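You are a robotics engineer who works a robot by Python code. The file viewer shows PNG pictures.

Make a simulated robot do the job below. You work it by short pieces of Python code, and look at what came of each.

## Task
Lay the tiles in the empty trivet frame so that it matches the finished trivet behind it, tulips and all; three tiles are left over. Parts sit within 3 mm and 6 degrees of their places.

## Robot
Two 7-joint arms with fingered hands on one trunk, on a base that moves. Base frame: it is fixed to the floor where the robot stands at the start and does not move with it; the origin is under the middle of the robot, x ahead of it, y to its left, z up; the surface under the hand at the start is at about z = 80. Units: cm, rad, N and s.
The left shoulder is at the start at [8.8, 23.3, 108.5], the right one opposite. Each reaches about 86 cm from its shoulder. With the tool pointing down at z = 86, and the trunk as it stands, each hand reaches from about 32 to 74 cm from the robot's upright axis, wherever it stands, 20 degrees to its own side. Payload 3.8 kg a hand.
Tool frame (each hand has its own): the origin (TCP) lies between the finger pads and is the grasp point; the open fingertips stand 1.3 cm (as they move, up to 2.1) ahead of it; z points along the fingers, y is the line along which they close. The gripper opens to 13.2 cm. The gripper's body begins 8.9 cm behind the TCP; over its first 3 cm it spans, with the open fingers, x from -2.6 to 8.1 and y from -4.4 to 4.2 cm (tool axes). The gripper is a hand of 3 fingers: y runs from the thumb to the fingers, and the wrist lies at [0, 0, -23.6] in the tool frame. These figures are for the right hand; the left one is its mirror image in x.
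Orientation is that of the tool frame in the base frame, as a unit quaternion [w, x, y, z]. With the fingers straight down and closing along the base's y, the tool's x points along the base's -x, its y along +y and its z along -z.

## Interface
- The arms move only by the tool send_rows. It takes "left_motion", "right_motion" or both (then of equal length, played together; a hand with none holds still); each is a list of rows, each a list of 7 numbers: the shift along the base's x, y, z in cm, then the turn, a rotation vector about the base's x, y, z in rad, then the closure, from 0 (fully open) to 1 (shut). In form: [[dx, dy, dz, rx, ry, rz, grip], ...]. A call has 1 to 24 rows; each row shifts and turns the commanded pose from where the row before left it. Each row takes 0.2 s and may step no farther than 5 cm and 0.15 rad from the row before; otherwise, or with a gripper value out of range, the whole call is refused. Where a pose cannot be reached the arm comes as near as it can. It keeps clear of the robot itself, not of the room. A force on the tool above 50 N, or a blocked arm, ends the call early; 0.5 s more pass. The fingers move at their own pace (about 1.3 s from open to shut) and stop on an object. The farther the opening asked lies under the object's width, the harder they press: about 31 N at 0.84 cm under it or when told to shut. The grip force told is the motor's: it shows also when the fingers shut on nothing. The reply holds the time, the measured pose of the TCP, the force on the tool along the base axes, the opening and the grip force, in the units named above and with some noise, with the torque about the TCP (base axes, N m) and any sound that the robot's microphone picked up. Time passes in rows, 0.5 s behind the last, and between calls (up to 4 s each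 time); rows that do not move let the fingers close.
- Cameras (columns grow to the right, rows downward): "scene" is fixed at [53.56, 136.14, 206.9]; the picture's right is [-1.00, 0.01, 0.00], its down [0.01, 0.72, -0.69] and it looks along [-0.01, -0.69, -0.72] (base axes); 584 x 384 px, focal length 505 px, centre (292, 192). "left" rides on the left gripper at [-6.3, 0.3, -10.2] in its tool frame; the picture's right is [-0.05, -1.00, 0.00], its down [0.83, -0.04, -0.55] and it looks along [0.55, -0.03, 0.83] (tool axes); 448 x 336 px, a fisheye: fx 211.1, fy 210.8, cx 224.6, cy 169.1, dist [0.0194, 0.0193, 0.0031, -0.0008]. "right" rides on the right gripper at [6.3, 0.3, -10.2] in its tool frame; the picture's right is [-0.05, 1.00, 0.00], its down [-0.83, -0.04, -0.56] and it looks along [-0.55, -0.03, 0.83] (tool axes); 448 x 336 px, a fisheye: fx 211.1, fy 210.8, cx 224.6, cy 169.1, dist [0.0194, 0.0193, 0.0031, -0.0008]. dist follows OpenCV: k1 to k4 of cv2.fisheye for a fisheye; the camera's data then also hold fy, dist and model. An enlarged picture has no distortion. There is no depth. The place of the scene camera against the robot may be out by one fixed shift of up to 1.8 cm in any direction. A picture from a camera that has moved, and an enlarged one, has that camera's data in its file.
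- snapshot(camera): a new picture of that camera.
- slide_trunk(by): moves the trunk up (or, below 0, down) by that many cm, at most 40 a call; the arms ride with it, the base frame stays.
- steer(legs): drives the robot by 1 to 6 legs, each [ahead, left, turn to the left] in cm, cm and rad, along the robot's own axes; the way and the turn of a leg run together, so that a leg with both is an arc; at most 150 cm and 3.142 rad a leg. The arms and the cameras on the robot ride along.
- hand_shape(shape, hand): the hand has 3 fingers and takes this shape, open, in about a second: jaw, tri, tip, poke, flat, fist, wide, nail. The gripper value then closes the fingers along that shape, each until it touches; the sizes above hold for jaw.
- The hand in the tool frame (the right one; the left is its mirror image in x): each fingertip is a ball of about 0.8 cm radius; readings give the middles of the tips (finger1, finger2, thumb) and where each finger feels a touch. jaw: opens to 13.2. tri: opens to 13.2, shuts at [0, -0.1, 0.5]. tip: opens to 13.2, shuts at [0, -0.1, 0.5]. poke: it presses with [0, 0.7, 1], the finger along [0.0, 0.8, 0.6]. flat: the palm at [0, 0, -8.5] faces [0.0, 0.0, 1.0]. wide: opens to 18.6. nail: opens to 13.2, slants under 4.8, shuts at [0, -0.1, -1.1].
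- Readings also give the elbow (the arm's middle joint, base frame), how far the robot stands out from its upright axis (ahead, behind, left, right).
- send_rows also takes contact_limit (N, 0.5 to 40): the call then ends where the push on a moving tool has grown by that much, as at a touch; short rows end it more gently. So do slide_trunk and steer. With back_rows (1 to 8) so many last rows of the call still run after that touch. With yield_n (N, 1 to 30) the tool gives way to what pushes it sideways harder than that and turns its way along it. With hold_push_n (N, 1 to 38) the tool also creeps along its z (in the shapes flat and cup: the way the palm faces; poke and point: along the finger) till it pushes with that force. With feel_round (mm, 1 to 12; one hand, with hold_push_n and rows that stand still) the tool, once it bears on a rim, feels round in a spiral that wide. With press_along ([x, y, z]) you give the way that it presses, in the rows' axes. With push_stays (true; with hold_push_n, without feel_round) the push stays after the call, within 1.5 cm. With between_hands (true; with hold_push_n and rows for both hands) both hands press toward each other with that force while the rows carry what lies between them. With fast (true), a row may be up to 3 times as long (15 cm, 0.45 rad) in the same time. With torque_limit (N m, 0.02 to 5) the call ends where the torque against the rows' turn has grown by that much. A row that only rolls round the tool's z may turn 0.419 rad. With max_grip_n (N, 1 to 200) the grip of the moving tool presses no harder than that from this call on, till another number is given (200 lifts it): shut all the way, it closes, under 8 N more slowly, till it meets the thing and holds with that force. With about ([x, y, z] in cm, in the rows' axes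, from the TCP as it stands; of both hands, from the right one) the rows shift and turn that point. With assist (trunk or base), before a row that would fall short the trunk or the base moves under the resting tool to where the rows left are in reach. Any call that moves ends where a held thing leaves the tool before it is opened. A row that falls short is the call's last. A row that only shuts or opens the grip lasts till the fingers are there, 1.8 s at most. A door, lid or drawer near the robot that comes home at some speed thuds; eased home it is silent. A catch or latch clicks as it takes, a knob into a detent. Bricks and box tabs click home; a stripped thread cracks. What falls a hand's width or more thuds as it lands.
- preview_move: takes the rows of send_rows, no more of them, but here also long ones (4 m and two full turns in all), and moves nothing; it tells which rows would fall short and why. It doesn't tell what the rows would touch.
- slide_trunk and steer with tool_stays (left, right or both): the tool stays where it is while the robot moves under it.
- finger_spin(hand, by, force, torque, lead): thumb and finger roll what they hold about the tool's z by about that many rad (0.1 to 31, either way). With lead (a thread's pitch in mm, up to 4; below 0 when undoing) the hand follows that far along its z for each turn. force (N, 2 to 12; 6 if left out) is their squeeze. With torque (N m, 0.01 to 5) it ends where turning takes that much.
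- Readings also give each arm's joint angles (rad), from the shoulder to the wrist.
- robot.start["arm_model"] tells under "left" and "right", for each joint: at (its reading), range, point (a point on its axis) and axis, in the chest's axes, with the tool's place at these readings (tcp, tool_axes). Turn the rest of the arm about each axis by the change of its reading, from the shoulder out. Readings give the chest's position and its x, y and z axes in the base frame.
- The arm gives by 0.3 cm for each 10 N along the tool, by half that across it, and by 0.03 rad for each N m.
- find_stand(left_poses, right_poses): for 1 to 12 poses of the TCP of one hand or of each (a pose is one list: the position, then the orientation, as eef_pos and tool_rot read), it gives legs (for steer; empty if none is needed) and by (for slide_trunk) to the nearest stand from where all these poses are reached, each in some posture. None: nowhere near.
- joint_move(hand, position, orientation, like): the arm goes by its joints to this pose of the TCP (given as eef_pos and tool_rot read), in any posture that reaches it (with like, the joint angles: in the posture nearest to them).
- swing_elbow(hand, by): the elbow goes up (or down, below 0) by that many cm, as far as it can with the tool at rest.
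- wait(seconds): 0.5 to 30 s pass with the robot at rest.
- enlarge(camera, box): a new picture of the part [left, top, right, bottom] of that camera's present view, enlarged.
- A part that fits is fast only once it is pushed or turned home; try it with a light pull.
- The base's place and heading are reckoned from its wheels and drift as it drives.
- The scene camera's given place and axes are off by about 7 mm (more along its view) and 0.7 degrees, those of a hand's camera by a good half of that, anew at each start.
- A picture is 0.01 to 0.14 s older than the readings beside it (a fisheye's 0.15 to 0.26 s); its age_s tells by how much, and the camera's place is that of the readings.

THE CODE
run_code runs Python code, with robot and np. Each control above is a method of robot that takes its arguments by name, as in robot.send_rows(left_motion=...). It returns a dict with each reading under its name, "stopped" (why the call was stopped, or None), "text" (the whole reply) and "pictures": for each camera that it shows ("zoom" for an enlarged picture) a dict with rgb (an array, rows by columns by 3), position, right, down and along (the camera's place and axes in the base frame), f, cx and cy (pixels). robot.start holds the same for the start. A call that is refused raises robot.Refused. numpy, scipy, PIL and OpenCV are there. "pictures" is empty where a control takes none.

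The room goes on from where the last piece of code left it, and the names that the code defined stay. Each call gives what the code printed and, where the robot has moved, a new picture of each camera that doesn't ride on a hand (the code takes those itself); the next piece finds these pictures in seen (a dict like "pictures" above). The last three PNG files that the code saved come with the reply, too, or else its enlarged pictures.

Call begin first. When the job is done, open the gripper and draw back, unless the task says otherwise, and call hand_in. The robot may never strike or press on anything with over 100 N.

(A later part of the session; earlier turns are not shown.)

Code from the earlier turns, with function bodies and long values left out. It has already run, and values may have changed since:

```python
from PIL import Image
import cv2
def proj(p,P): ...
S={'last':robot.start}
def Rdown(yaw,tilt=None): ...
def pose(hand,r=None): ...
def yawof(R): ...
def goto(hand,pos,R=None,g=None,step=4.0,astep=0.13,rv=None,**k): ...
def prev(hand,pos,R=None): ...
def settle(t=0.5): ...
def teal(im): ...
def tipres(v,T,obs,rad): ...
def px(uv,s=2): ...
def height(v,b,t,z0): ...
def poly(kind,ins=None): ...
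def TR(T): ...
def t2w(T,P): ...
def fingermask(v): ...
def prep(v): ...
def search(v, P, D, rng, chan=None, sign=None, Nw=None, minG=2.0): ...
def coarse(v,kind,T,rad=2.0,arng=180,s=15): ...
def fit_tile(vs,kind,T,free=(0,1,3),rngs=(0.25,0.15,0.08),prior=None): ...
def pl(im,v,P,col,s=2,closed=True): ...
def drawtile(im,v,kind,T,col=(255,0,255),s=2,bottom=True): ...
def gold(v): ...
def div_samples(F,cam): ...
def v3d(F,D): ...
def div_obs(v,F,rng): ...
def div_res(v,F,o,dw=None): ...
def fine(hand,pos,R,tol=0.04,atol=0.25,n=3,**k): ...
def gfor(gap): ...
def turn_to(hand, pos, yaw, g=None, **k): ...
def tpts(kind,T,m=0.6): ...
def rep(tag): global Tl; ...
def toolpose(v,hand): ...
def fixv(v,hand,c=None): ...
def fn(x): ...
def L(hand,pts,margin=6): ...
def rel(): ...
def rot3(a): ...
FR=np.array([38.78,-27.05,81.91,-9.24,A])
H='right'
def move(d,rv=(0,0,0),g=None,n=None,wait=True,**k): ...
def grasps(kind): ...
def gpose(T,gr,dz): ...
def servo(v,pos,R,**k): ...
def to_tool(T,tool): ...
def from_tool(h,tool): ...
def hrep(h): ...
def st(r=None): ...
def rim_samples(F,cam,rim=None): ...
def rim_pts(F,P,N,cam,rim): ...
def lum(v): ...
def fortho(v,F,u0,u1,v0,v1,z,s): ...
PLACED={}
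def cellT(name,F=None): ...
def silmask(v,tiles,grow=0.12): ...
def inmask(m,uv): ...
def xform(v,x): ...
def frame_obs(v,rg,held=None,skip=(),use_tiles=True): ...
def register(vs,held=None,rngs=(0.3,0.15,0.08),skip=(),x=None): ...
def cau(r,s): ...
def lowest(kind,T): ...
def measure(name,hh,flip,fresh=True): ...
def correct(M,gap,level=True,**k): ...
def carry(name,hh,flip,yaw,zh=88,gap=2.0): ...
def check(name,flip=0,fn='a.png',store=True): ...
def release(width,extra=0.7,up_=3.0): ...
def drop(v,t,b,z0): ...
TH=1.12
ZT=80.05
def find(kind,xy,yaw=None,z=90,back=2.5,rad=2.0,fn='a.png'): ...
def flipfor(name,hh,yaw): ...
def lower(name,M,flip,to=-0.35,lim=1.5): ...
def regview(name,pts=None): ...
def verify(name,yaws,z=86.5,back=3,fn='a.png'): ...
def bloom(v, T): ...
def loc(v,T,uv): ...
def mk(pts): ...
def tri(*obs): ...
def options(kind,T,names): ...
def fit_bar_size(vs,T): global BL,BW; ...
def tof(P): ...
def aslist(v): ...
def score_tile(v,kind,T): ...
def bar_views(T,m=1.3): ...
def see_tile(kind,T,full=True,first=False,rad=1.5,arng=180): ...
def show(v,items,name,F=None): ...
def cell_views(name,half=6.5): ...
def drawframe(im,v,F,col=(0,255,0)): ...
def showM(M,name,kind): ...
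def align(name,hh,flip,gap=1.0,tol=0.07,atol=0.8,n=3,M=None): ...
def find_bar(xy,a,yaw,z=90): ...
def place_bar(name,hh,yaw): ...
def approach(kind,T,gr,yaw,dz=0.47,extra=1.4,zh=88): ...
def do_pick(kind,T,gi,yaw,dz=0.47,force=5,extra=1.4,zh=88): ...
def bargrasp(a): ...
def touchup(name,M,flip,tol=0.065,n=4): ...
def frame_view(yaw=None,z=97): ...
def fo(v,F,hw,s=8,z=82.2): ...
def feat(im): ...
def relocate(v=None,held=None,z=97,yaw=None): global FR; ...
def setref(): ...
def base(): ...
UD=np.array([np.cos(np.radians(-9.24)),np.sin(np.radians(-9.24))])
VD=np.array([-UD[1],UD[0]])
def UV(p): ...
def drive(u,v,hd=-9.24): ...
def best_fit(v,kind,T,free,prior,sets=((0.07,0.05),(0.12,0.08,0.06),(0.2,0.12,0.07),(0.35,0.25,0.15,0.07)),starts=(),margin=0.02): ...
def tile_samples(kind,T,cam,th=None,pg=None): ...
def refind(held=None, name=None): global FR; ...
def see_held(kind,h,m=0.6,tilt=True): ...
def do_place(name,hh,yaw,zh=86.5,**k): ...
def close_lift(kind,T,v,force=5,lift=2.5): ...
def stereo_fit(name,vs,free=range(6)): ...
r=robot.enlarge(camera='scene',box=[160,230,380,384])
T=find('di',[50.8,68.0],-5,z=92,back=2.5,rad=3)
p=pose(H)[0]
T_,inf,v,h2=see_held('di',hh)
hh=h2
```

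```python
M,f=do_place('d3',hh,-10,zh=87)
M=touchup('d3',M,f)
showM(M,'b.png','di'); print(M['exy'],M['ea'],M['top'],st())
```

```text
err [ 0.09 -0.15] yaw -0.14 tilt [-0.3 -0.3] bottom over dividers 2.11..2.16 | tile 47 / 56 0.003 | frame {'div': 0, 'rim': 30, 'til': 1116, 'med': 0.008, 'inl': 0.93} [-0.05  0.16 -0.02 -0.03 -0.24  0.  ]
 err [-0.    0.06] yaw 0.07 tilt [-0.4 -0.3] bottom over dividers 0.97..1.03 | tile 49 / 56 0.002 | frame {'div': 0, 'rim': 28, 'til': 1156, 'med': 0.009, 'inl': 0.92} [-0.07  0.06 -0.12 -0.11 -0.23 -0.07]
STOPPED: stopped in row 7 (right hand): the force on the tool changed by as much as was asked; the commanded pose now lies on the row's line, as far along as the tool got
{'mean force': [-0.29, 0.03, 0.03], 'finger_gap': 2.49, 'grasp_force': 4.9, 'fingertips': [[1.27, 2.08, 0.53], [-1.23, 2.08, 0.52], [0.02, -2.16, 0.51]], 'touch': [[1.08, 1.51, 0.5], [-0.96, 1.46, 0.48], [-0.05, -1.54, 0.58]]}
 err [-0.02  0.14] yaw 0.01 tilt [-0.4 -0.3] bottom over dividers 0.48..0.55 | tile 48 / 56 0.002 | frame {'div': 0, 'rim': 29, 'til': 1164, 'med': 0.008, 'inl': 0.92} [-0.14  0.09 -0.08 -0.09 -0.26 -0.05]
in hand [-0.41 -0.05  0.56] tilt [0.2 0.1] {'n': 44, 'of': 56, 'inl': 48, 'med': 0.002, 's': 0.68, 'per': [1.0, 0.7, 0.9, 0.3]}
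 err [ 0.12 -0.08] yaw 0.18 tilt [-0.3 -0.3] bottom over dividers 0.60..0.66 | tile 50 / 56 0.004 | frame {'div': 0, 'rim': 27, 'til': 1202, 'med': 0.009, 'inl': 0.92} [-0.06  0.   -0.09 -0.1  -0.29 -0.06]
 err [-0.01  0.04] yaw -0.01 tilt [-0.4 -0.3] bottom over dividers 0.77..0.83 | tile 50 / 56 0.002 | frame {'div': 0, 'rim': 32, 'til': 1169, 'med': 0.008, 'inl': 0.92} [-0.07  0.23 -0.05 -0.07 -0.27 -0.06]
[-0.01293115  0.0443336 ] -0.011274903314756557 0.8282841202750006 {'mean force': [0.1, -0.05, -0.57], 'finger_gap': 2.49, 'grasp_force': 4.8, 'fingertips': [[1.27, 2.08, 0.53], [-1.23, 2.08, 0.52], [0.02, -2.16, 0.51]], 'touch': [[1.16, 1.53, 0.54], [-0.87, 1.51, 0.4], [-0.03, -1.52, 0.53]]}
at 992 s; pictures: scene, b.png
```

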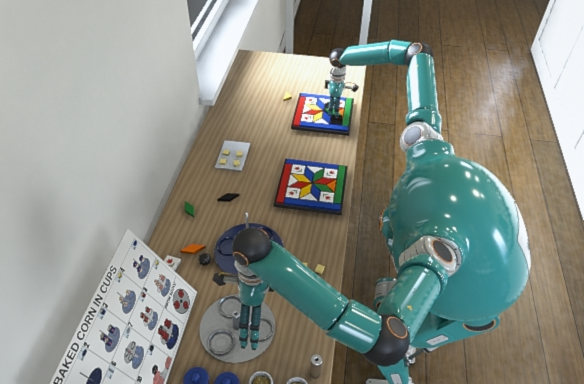

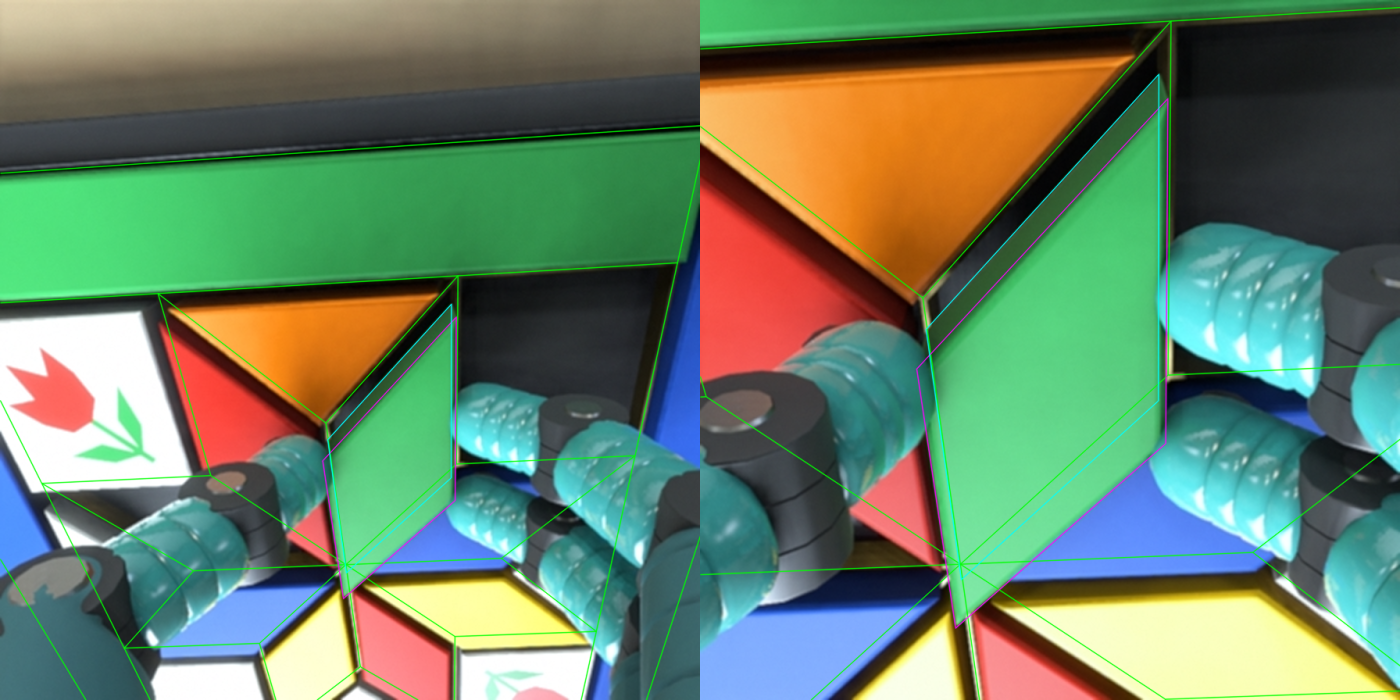

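```python
move([M['exy'][0]*0.5,M['exy'][1]*0.5,-0.2],n=2); M=measure('d3',M['h'],f); print(st())
```

```text
err [-0.01  0.05] yaw 0.02 tilt [-0.4 -0.3] bottom over dividers 0.61..0.67 | tile 49 / 56 0.003 | frame {'div': 0, 'rim': 33, 'til': 1152, 'med': 0.008, 'inl': 0.92} [-0.1   0.1  -0.11 -0.07 -0.26 -0.06]
{'mean force': [-0.31, -0.13, -0.32], 'finger_gap': 2.49, 'grasp_force': 4.9, 'fingertips': [[1.27, 2.08, 0.53], [-1.23, 2.08, 0.52], [0.02, -2.16, 0.51]], 'touch': [[1.14, 1.49, 0.49], [-0.9, 1.47, 0.48], [-0.05, -1.5, 0.54]]}
at 993 s; pictures: scene, 2267_zoom.png, 2269_zoom.png, 2270_zoom.png
```

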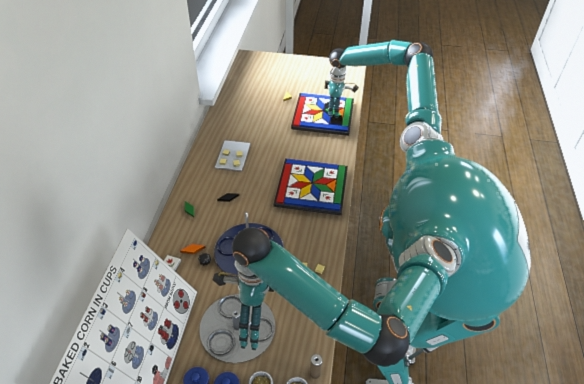

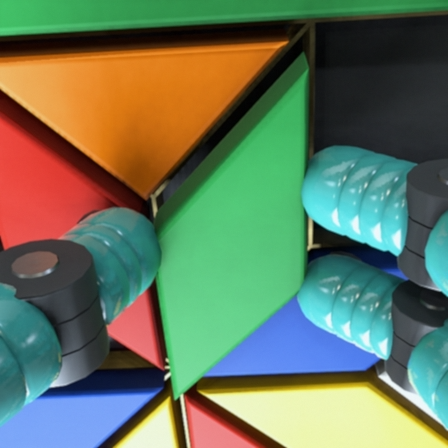

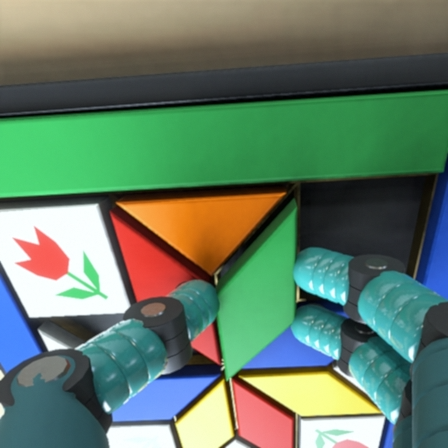

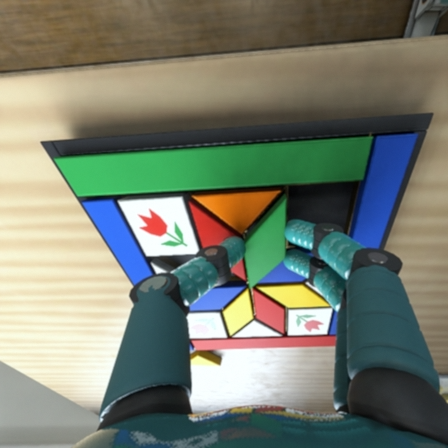

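```python
release(3.09,0.6)
vs=verify('d3',[-10,-100],back=2,fn='a.png')
print(len(PLACED))
```

```text
{'mean force': [-0.17, -0.37, -0.31], 'finger_gap': 3.52, 'grasp_force': 0.0, 'fingertips': [[1.3, 2.66, 0.48], [-1.18, 2.69, 0.57], [0.0, -2.82, 0.53]]}
d3 off [-0.07  0.04  0.31] dz 0.03 med 0.760 n 118 | free: dz 0.04 tilt [ 0.6 -0.2] med 0.770
18
at 1002 s; pictures: scene, a.png
```

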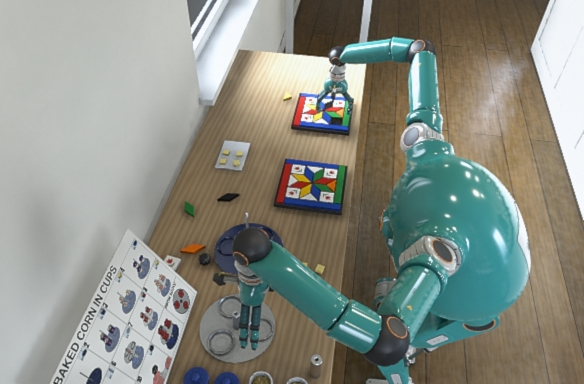

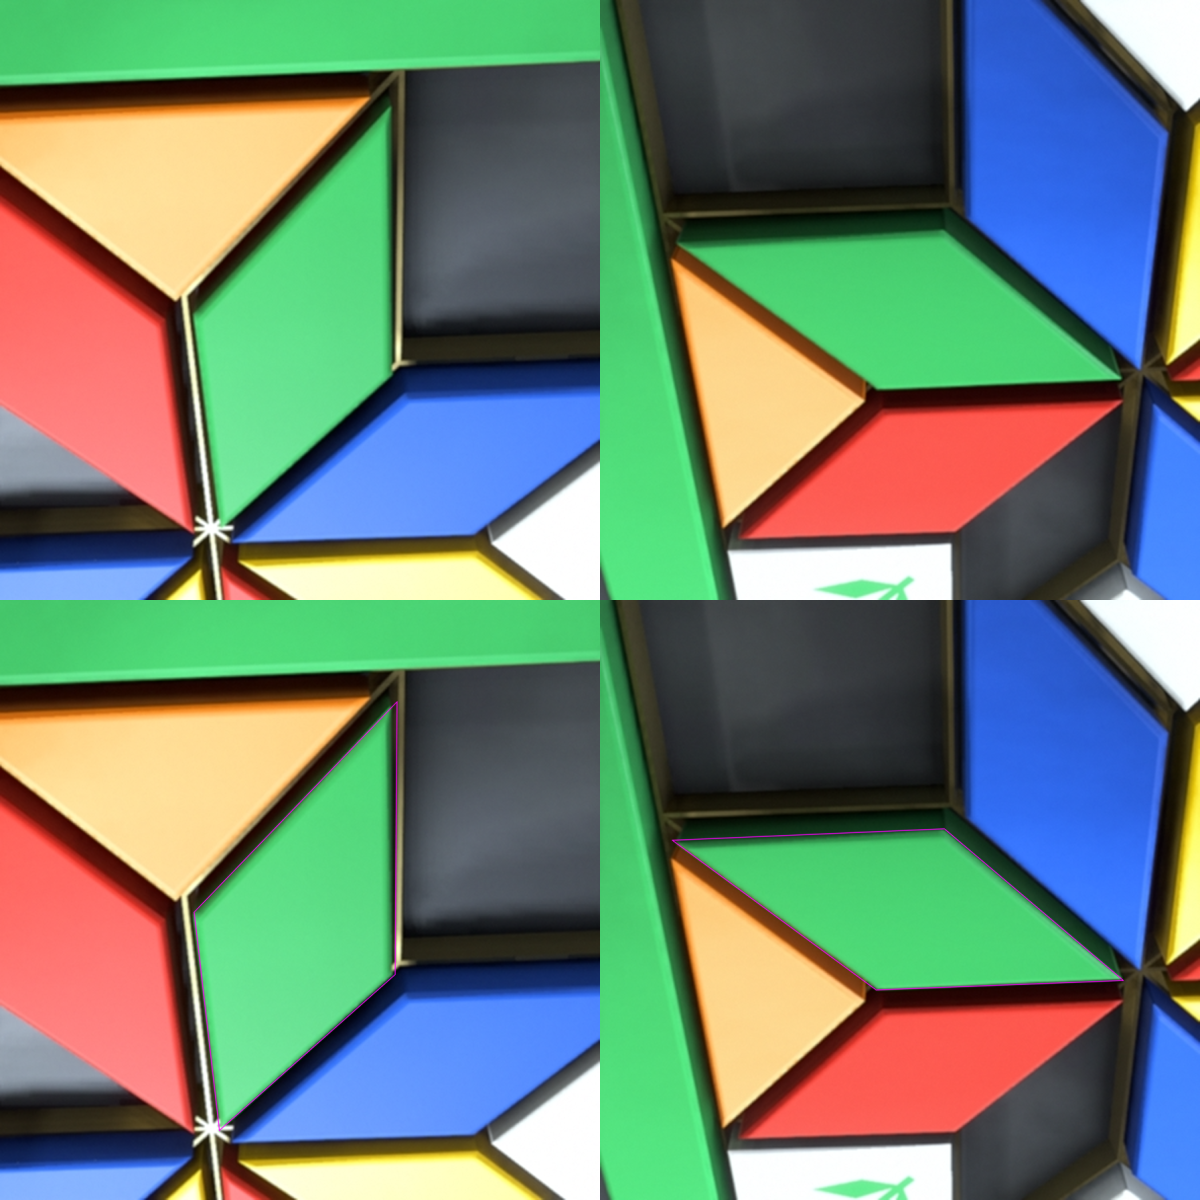

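```python
setref()
pl,Rl=pose('left'); print(pl,UV(pl))
tl=pl-np.r_[9*UD,0]
print(prev('left',tl,Rl))
goto('left',tl,Rl,step=3)
print(S['last']['left_eef_pos'],S['last']['left_elbow'],S['last']['stands out'])
goto(H,np.r_[42*UD+5*VD,97],Rdown(-10))
drive(12.5,59)
print(UV(pose(H)[0]),UV(pose('left')[0]))
tgt=np.r_[80*UD+36*VD,90]
print(prev(H,tgt,Rdown(-10)))
```

```text
ref [-0.03  0.07  0.04  0.09 -0.12  0.  ] {'div': 0, 'rim': 101, 'til': 960, 'med': 0.008, 'inl': 0.97}
[ 60.5   78.71 108.5 ] [47.07648829 87.40319417]
left hand would fall short: row 1 (row 1: joint 1, 6 at its end (1 is at the shoulder); short by 1.3 cm and 0.0 rad; another posture of the arm reaches the last pose; with assist the robot looks for a place from which the rows are in reach)
left fingertips at the last pose, as now bent (base frame): [[54.1, 87.3, 108.1], [51.8, 87.7, 108.1], [50.4, 72.8, 108.2]]
goto err [-1.2   0.01  0.09] 0.0
[52.82, 80.15, 108.41] [30.99, 95.15, 117.89] [46.7, 28.0, 60.7, 73.6]
goto err [ 0.13 -0.25 -0.12] 0.4
base [22.1   55.96  -0.168] UV [12.8 58.8] {'finger_gap': 9.88, 'grasp_force': 0.1, 'fingertips': [[1.04, 5.67, 0.65], [-1.24, 5.82, 0.6], [0.0, -5.83, 0.42]]}
[53.57883156 18.84772953] [ 51.06777506 101.29432191]
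every row is in reach
right fingertips at the last pose, as now bent (base frame): [[84.6, 28.5, 89.4], [86.9, 28.1, 89.4], [83.8, 17.0, 89.6]]
at 1014 s; pictures: scene, 2298_zoom.png
```

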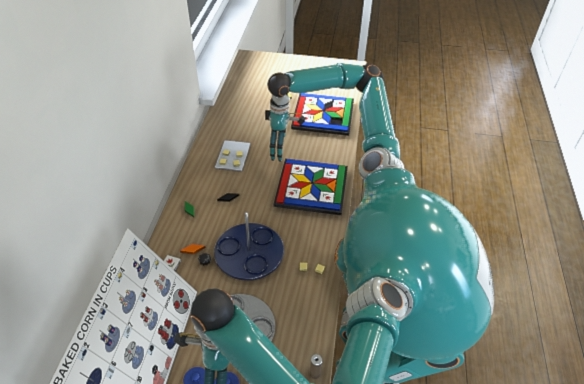

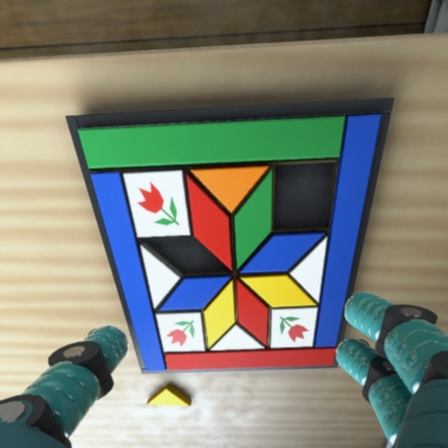

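```python
goto(H,np.r_[70*UD+28*VD,95],Rdown(-10))
T=find('di',[87,22.5],-10,z=91,back=4,rad=3)
options('di',T,['d5']); print(UV(T),S['last']['right_joint angles'],S['last']['right_elbow'])
r=robot.snapshot(camera='right'); pr=r['pictures']['right']
Image.fromarray(np.asarray(pr['rgb']).astype(np.uint8)).resize((1344,1008),Image.LANCZOS).save('b.png')
```

```text
[ 86.23  23.39  81.17 120.57   0.     0.  ] {'n': 83, 'of': 84, 'inl': 71, 'med': 0.009, 's': 0.5, 'per': [1.0, 0.9, 0.0, 0.6]}
Traceback (most recent call last):
  File "code108", line 2, in <module>
    T=find('di',[87,22.5],-10,z=91,back=4,rad=3)
  File "code32", line 25, in find
    T,inf,v=see_tile(kind,[xy[0],xy[1],ZT+TH,0,0,0],first=True,full=False,rad=rad); print(T.round(2),inf); show(v,[(kind,T)],fn)
                                                                                                           ~~~~^^^^^^^^^^^^^^^^^
  File "code47", line 45, in show
    for kind,T,*c in items: drawtile(im,q,kind,T,*c)
                            ~~~~~~~~^^^^^^^^^^^^^^^^
  File "code14", line 93, in drawtile
    pg=poly(kind); pl(im,v,t2w(T,np.c_[pg,np.full(len(pg),-0.03)]),col,s)
                   ~~^^^^^^^^^^^^^^^^^^^^^^^^^^^^^^^^^^^^^^^^^^^^^^^^^^^^
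TypeError: 'numpy.ndarray' object is not callable
at 1017 s; pictures: scene, 2309_zoom.png
```

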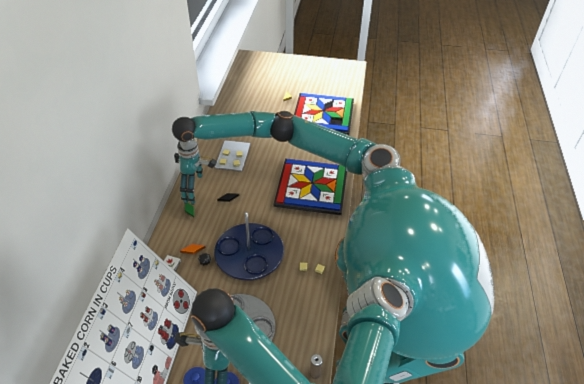

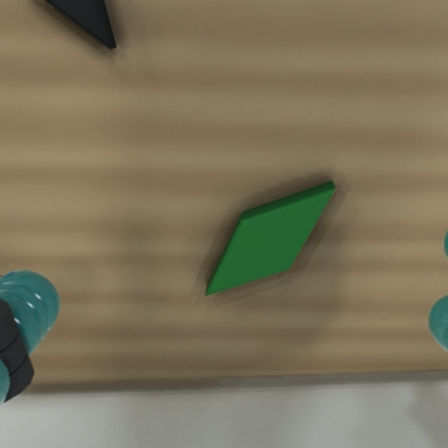

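```python
import linecache,re
found={}
for k in list(linecache.cache):
    if k.startswith('code'):
        src=''.join(linecache.getlines(k))
        for m in re.finditer(r'^def (\w+)\(',src,re.M): found[m.group(1)]=k
bad=[n for n in found if not callable(globals().get(n))]
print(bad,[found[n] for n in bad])
import ast
for n in bad:
    src=''.join(linecache.getlines(found[n]))
    for node in ast.parse(src).body:
        if isinstance(node,ast.FunctionDef) and node.name==n: print(ast.get_source_segment(src,node))
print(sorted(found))
```

```text
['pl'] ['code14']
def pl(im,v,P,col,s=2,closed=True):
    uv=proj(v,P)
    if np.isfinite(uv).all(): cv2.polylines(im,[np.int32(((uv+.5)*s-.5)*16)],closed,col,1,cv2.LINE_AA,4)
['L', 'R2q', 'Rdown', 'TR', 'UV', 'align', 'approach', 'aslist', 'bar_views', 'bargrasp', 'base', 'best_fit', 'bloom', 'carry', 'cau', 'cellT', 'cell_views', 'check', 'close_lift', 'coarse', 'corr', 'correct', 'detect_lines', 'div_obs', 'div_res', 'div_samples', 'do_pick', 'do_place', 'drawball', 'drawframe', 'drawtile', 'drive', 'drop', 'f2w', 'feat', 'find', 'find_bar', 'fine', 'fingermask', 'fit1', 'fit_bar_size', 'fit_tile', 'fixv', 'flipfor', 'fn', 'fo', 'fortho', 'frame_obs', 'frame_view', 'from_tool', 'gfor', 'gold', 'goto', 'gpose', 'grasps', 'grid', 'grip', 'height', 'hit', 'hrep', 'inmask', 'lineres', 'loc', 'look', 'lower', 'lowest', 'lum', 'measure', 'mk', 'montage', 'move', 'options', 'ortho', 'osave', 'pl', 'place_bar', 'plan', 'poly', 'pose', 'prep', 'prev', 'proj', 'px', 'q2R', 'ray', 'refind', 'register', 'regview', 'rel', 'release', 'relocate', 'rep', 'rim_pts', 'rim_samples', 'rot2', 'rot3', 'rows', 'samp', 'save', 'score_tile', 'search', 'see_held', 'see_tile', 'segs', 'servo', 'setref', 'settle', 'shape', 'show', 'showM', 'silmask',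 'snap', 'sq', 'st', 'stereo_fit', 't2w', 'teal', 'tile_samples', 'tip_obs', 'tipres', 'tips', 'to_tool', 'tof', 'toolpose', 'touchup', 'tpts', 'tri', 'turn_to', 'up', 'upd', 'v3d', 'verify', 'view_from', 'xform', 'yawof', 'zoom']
at 1017 s; pictures: none, as the robot has not moved
```

```python
def pl(im,v,P,col,s=2,closed=True):
    uv=proj(v,P)
    if np.isfinite(uv).all(): cv2.polylines(im,[np.int32(((uv+.5)*s-.5)*16)],closed,col,1,cv2.LINE_AA,4)
T=find('di',[86.3,23.4],-10,z=90,back=3,rad=2)
options('di',T,['d5']); print(UV(T),S['last']['right_joint angles'],S['last']['right_elbow'])
r=robot.snapshot(camera='right'); pic_=r['pictures']['right']
Image.fromarray(np.asarray(pic_['rgb']).astype(np.uint8)).resize((1344,1008),Image.LANCZOS).save('b.png')
for gi,g in enumerate(grasps('di')):
    pos_,R_=gpose(np.r_[T[:2],ZT+TH,T[3:]],g,0.47); print(gi,pos_.round(1),round(yawof(R_)),prev(H,pos_,R_)[:200])
```

```text
[ 86.25  23.39  81.17 120.16   0.     0.  ] {'n': 70, 'of': 70, 'inl': 65, 'med': 0.014, 's': 0.46, 'per': [0.8, 0.0, 0.7, 0.9]}
grasp yaws [np.float64(142.7), np.float64(-37.3), np.float64(97.7), np.float64(-82.3)]
0 pick 143 {'d5': [-100, 80]}
1 pick -37 {'d5': [80, -100]}
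2 pick 98 {'d5': [-145, 35]}
3 pick -82 {'d5': [35, -145]}
[81.36978874 36.93877752] [1.906, 0.857, -1.056, 1.0, 1.464, -1.756, -1.002] [55.2, 16.04, 108.72]
0 [86.5 23.1 81.6] 143 right hand would fall short: row 1 (row 1: joint 7 at its end (1 is at the shoulder); short by 2.5 cm and 0.75 rad; another posture of the arm reaches the last pose; with assist the robot looks for a 
1 [86.  23.7 81.6] -37 every row is in reach
right fingertips at the last pose, as now bent (base frame): [[88.3, 28.9, 81.0], [90.2, 27.4, 81.0], [82.3, 19.0, 81.2]]
2 [86.1 23.8 81.6] 98 every row is in reach
right fingertips at the last pose, as now bent (base frame): [[80.5, 21.8, 81.0], [80.2, 24.1, 81.0], [91.7, 24.5, 81.2]]
3 [86.3 23.  81.6] -82 every row is in reach
right fingertips at the last pose, as now bent (base frame): [[91.7, 24.9, 81.0], [92.0, 22.5, 81.0], [80.4, 22.2, 81.2]]
at 1018 s; pictures: scene, a.png, b.png
```

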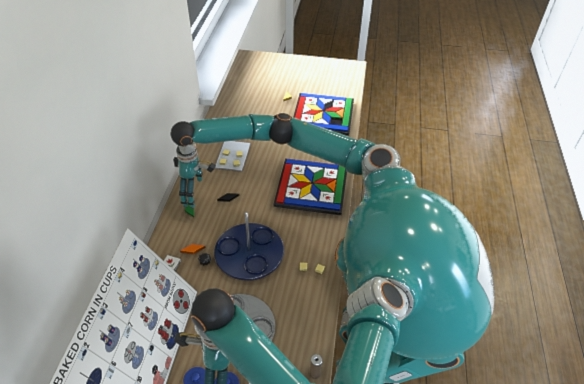

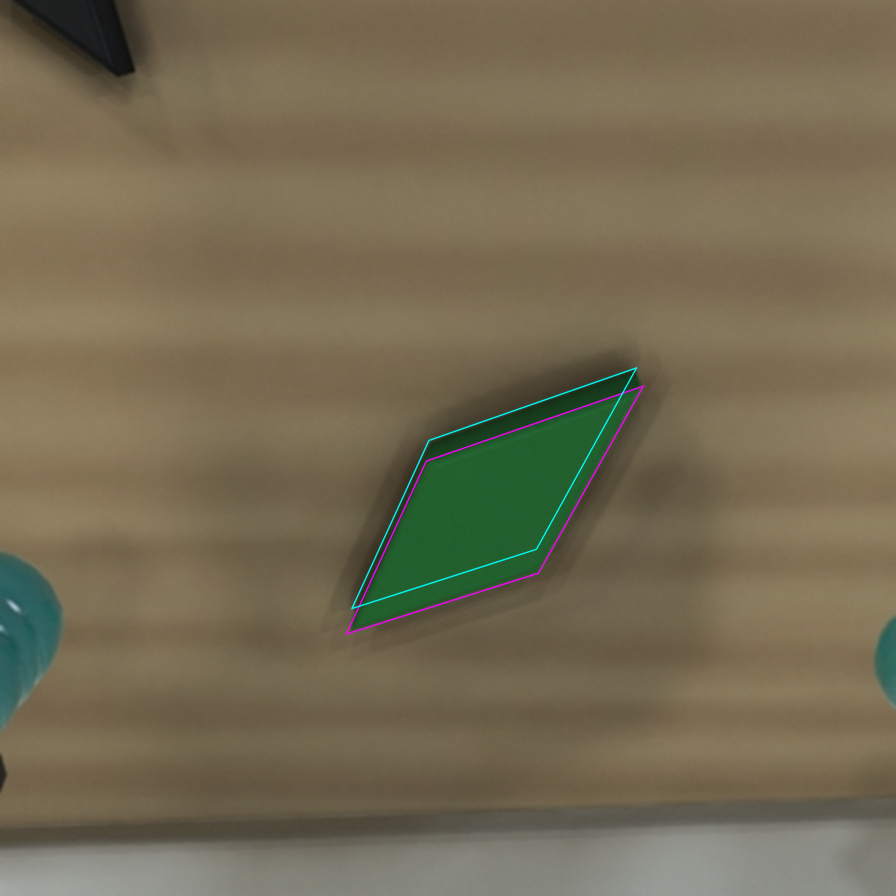

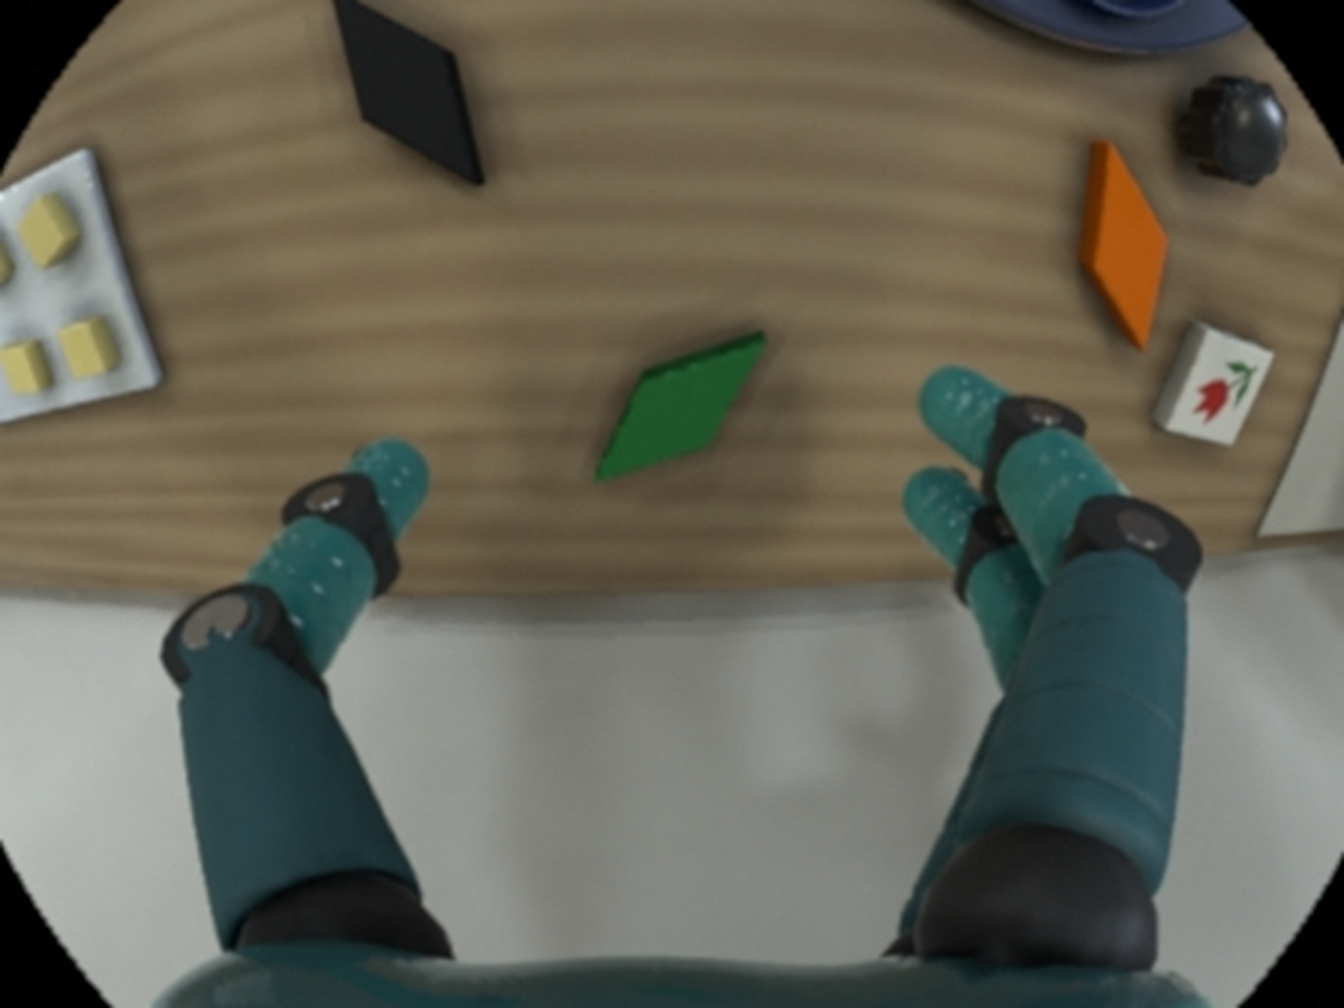

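```python
hh=do_pick('di',T,1,-37.3)
print(st(),pose(H)[0],S['last']['right_elbow'])
```

```text
hover [ 86.37  23.42  81.14 120.29   0.     0.  ] {'n': 70, 'of': 70, 'inl': 76, 'med': 0.002, 's': 0.95, 'per': [1.0, 1.0, 1.0, 1.0]}
down [ 86.27  23.38  81.21 120.34   0.     0.  ] 0.95 err [ 0.06  0.04 -0.02] 0.04 tcp z 81.67
in hand [-0.4   0.01  0.45] tilt [ 0.2 -0. ] tcp z 81.67
{'mean force': [0.14, -0.02, -0.11], 'finger_gap': 2.6, 'grasp_force': 4.0, 'fingertips': [[1.24, 1.95, 0.51], [-1.14, 2.06, 0.5], [-0.03, -2.24, 0.4]], 'touch': [[1.07, 1.34, 0.47], [-0.91, 1.52, 0.46], [0.1, -1.62, 0.39]]}
lifted in hand [-0.42 -0.12  0.48] tilt [ 0.2 -0. ] {'n': 47, 'of': 56, 'inl': 53, 'med': 0.002, 's': 0.79, 'per': [1.0, 0.8, 0.9, 0.6]}
{'mean force': [0.1, -0.21, -0.2], 'finger_gap': 2.6, 'grasp_force': 3.9, 'fingertips': [[1.24, 1.95, 0.51], [-1.14, 2.06, 0.5], [-0.03, -2.24, 0.4]], 'touch': [[1.11, 1.46, 0.49], [-0.86, 1.51, 0.54], [0.0, -1.58, 0.41]]} [86.01 23.64 83.1 ] [56.81, 18.52, 105.45]
at 1026 s; pictures: scene, a.png
```

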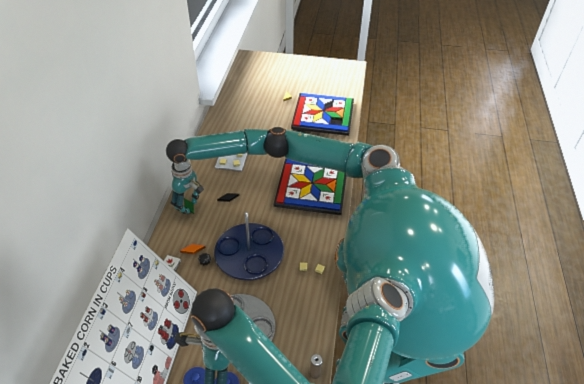

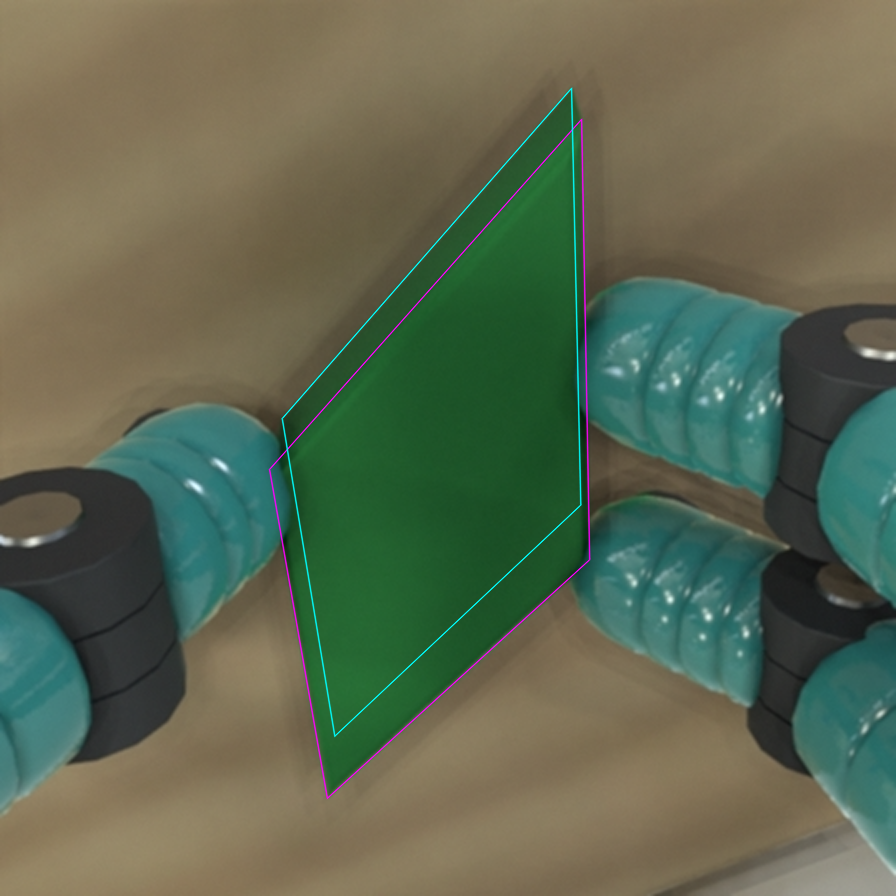

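```python
p=pose(H)[0]; goto(H,[p[0]-0.5,p[1],88],step=1.5)
turn_to(H,np.r_[72*UD+26*VD,88],-37,step=3)
turn_to(H,np.r_[55*UD+12*VD,88],-60,step=3)
T_,inf,v,h2=see_held('di',hh); print(hrep(h2),inf,st())
drive(1,45)
T_,inf,v,h2=see_held('di',hh); print(hrep(h2),inf,st()); hh=h2
turn_to(H,[38,-26.5,89.5],-100,step=3); settle(.6)
fi=refind(('di',hh)); print(FR,S['last']['right_joint angles'])
```

```text
in hand [-0.43 -0.12  0.48] tilt [ 0.2 -0. ] {'n': 47, 'of': 56, 'inl': 53, 'med': 0.002, 's': 0.79, 'per': [1.0, 0.8, 0.9, 0.6]} {'finger_gap': 2.6, 'grasp_force': 4.5, 'fingertips': [[1.24, 1.95, 0.51], [-1.14, 2.06, 0.5], [-0.03, -2.24, 0.4]], 'touch': [[1.09, 1.47, 0.46], [-0.88, 1.55, 0.51], [0.06, -1.64, 0.42]]}
base [ 8.16  44.22  -0.162] UV [ 1. 45.] {'finger_gap': 2.71, 'grasp_force': 3.8, 'fingertips': [[1.24, 2.1, 0.49], [-1.14, 2.06, 0.5], [-0.03, -2.24, 0.4]], 'touch': [[1.12, 1.31, 0.48], [-0.88, 1.48, 0.52], [0.01, -1.62, 0.37]]}
in hand [-0.39 -0.07  0.38] tilt [ 0.2 -0. ] {'n': 47, 'of': 56, 'inl': 52, 'med': 0.002, 's': 0.76, 'per': [1.0, 0.8, 0.9, 0.6]} {'finger_gap': 2.71, 'grasp_force': 3.8, 'fingertips': [[1.24, 2.1, 0.49], [-1.14, 2.06, 0.5], [-0.03, -2.24, 0.4]], 'touch': [[1.12, 1.31, 0.48], [-0.88, 1.48, 0.52], [0.01, -1.62, 0.37]]}
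refind shift [-0.16 -0.2   0.04] dz 0.05 {'div': 0, 'rim': 85, 'til': 610, 'med': 0.009, 'inl': 0.92}
[ 38.4736126  -27.61791935  81.91        -9.54485411   4.83      ] [1.227, 1.955, -1.009, 1.274, 1.965, -1.433, -0.278]
at 1036 s; pictures: scene, c.png
```

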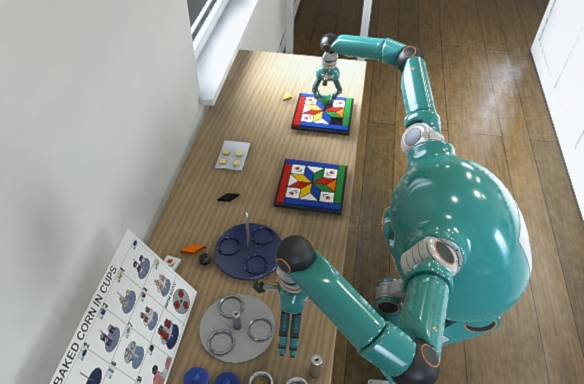

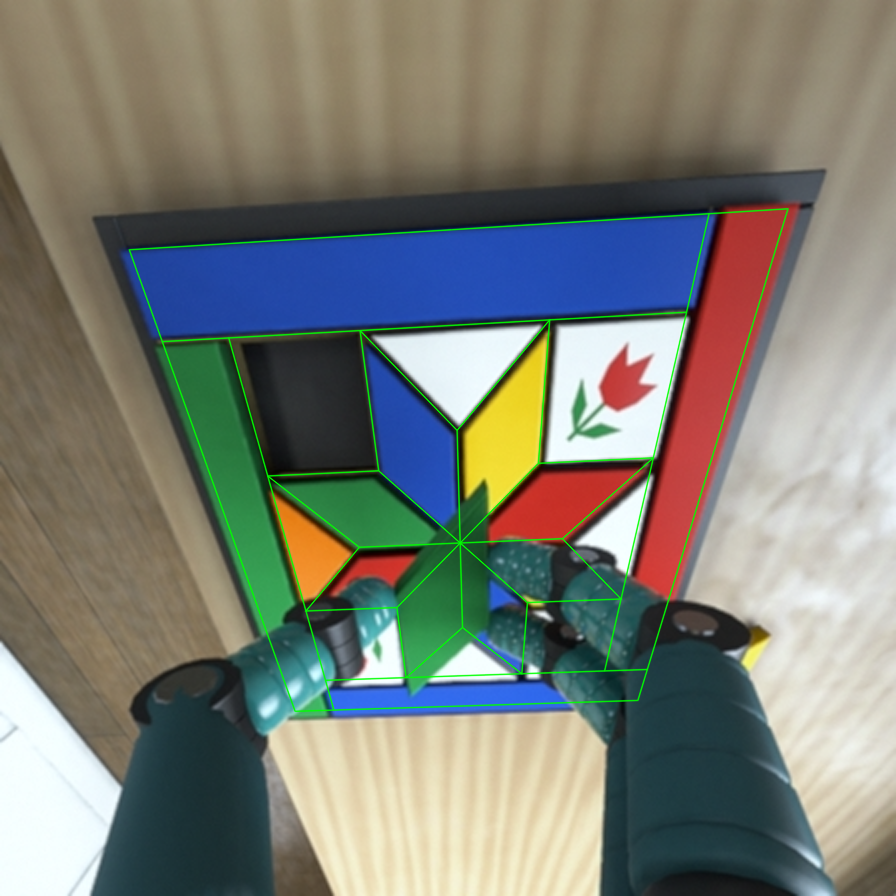

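```python
T_,inf,v,h2=see_held('di',hh); print(hrep(h2),inf); hh=h2
M,f=do_place('d5',hh,-100,zh=87)
M=touchup('d5',M,f)
showM(M,'b.png','di'); print(M['exy'],M['ea'],M['top'],hrep(M['h']),st())
```

```text
in hand [-0.4  -0.07  0.43] tilt [ 0.2 -0. ] {'n': 46, 'of': 56, 'inl': 49, 'med': 0.004, 's': 0.66, 'per': [1.0, 0.5, 0.9, 0.6]}
 err [-0.08 -0.01] yaw -0.15 tilt [-0.3 -0.2] bottom over dividers 1.96..1.98 | tile 52 / 56 0.002 | frame {'div': 0, 'rim': 38, 'til': 1066, 'med': 0.006, 'inl': 0.94} [-0.05  0.08 -0.12  0.02 -0.23  0.03]
 err [ 0.01 -0.  ] yaw 0.34 tilt [-0.2 -0.2] bottom over dividers 0.91..0.92 | tile 49 / 56 0.002 | frame {'div': 0, 'rim': 22, 'til': 1066, 'med': 0.008, 'inl': 0.91} [ 0.01  0.01 -0.06  0.05 -0.2  -0.01]
STOPPED: stopped in row 5 (right hand): the force on the tool changed by as much as was asked; the commanded pose now lies on the row's line, as far along as the tool got
{'mean force': [0.01, -0.24, 0.14], 'finger_gap': 2.66, 'grasp_force': 3.3, 'fingertips': [[1.24, 2.1, 0.49], [-1.14, 2.06, 0.5], [-0.03, -2.24, 0.4]], 'touch': [[1.08, 1.64, 0.76], [-0.9, 1.5, 0.44], [-0.05, -1.64, 0.37]]}
 err [-0.03 -0.01] yaw -0.24 tilt [-0.2 -0.2] bottom over dividers 0.59..0.60 | tile 48 / 56 0.003 | frame {'div': 1, 'rim': 20, 'til': 1069, 'med': 0.007, 'inl': 0.91} [ 0.07  0.02 -0.1   0.14 -0.26  0.06]
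in hand [-0.38 -0.07  0.44] tilt [ 0.2 -0. ] {'n': 45, 'of': 56, 'inl': 48, 'med': 0.003, 's': 0.63, 'per': [1.0, 0.4, 0.9, 0.6]}
[-0.0318415 -0.0054831] -0.24442331048953747 0.6036035059728562 in hand [-0.38 -0.07  0.44] tilt [ 0.2 -0. ] {'mean force': [0.01, -0.24, 0.14], 'finger_gap': 2.66, 'grasp_force': 3.3, 'fingertips': [[1.24, 2.1, 0.49], [-1.14, 2.06, 0.5], [-0.03, -2.24, 0.4]], 'touch': [[1.08, 1.64, 0.76], [-0.9, 1.5, 0.44], [-0.05, -1.64, 0.37]]}
at 1042 s; pictures: scene, b.png
```

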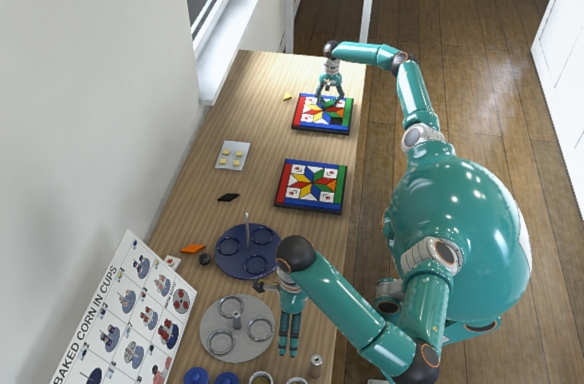

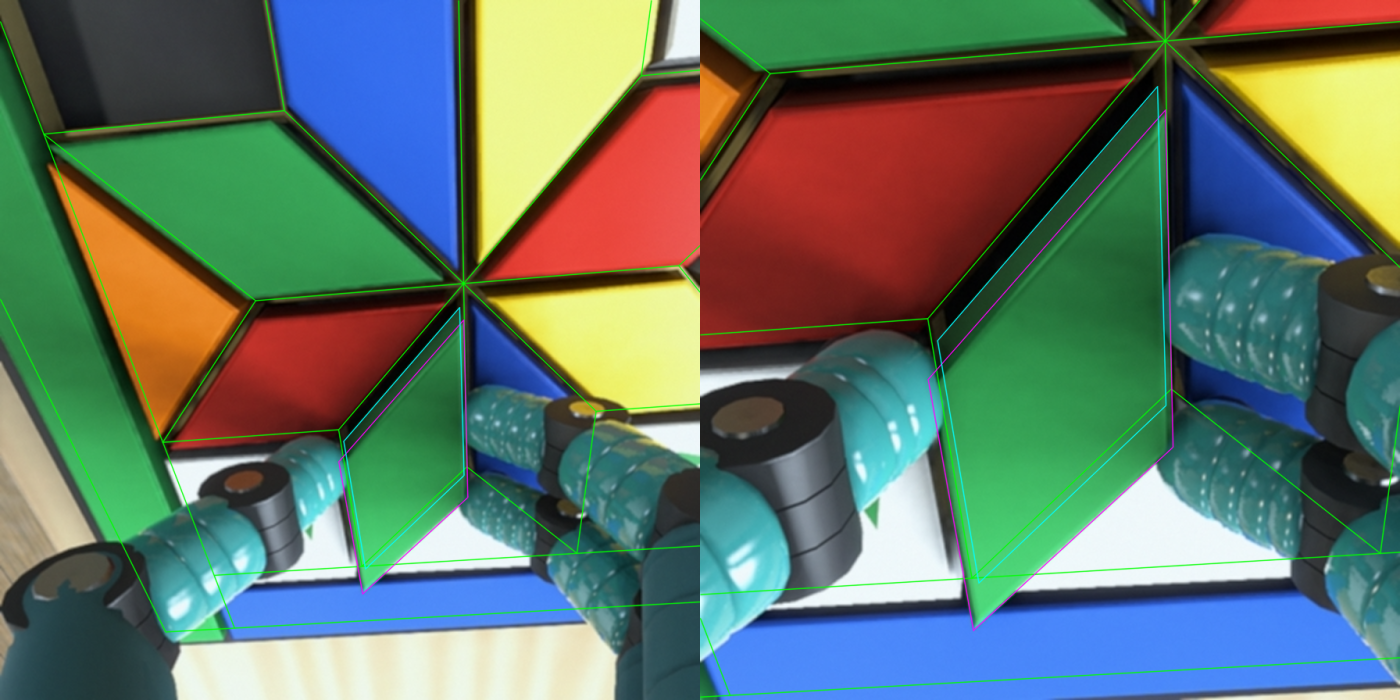

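```python
release(3.09,0.6)
vs=verify('d5',[-100,-10],back=2,fn='a.png')
print(len(PLACED))
```

```text
{'mean force': [0.16, 0.22, 0.08], 'finger_gap': 3.51, 'grasp_force': 0.0, 'fingertips': [[1.22, 2.64, 0.46], [-1.29, 2.59, 0.5], [-0.01, -2.66, 0.38]]}
d5 off [0.09 0.1  0.42] dz -0.02 med 0.740 n 118 | free: dz 0.12 tilt [-0.1  2.3] med 0.740
19
at 1052 s; pictures: scene, a.png
```

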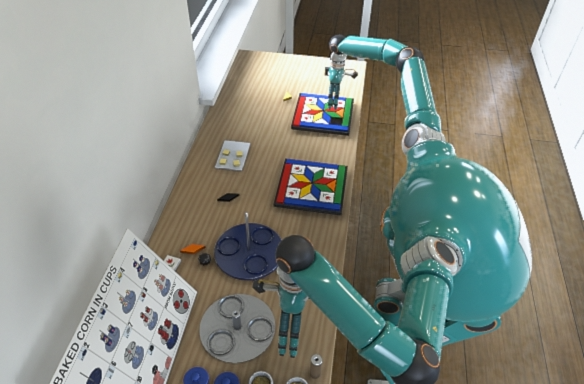

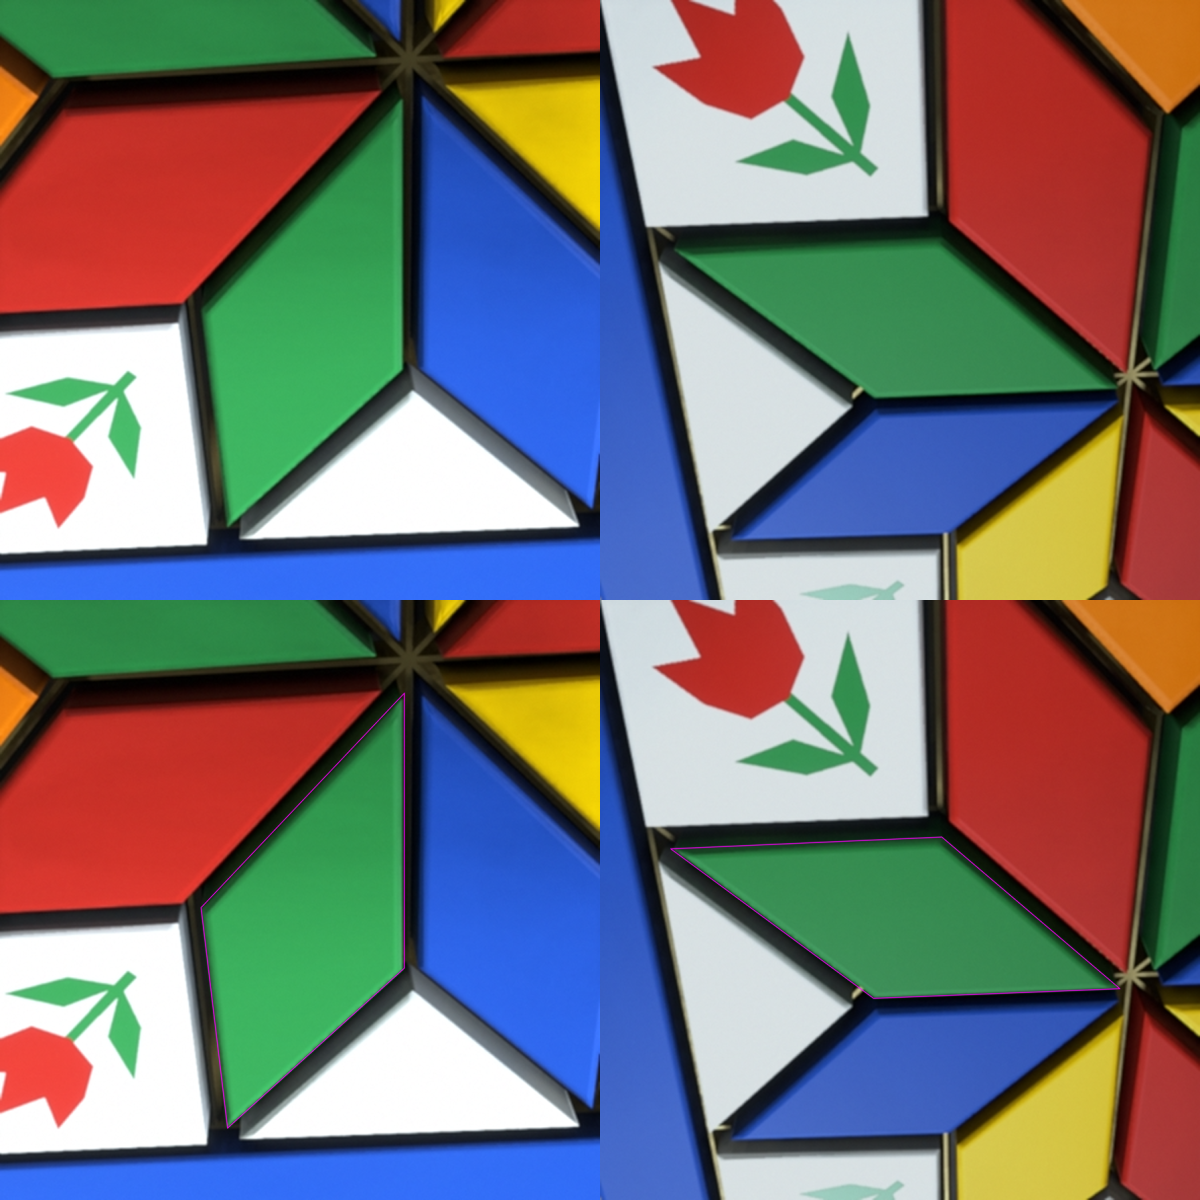

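```python
setref()
def P3(u,v,z): return np.r_[u*UD+v*VD,z]
POLE=P3(58.7,49,97)
def clr():
    e=np.array(S['last']['right_elbow']); p,R=pose(H); w=p-23.6*R[:,2]
    t=np.linspace(0,1,50)[:,None]; d=np.linalg.norm(e+(w-e)*t-POLE,axis=1).min()
    return 'tcp %s z %.1f elbow %s z %.1f forearm-pole top %.1f'%(UV(p).round(1),p[2],UV(e).round(1),e[2],d)
goto(H,P3(42,8,97),Rdown(-10))
drive(12.5,70); print(clr())
goto(H,P3(72,34,95),Rdown(-10)); print(clr())
goto(H,P3(75,46,95),Rdown(-10),step=3); settle(.6); print(clr(),S['last']['right_joint angles'])
r=robot.snapshot(camera='right'); pic_=r['pictures']['right']
Image.fromarray(np.asarray(pic_['rgb']).astype(np.uint8)).resize((1344,1008),Image.LANCZOS).save('b.png')
r=robot.enlarge(camera='scene',box=[100,170,320,315]); picS=r['pictures']['zoom']; Image.fromarray(np.asarray(picS['rgb']).astype(np.uint8)).resize((1168,768),Image.LANCZOS).save('a.png')
```

```text
ref [-0.06  0.16 -0.    0.   -0.1   0.07] {'div': 0, 'rim': 99, 'til': 1015, 'med': 0.007, 'inl': 0.97}
goto err [ 0.12 -0.29  0.11] 0.21
base [23.64  67.46  -0.167] UV [12.5 70.4] {'finger_gap': 9.85, 'grasp_force': 0.1, 'fingertips': [[1.24, 5.72, 0.53], [-1.21, 5.71, 0.61], [-0.01, -5.83, 0.45]]}
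tcp [53.5 33.3] z 96.8 elbow [29.1 16.2] z 115.0 forearm-pole top 28.7
tcp [72.  34.3] z 95.0 elbow [44.8 25. ] z 110.5 forearm-pole top 26.1
goto err [-0.07  0.36 -0.06] 0.7
tcp [75.1 45.7] z 95.0 elbow [49.7 31.9] z 110.9 forearm-pole top 20.6 [1.946, 1.002, -1.045, 1.171, 1.543, -1.834, -0.946]
at 1064 s; pictures: scene, b.png, a.png
```

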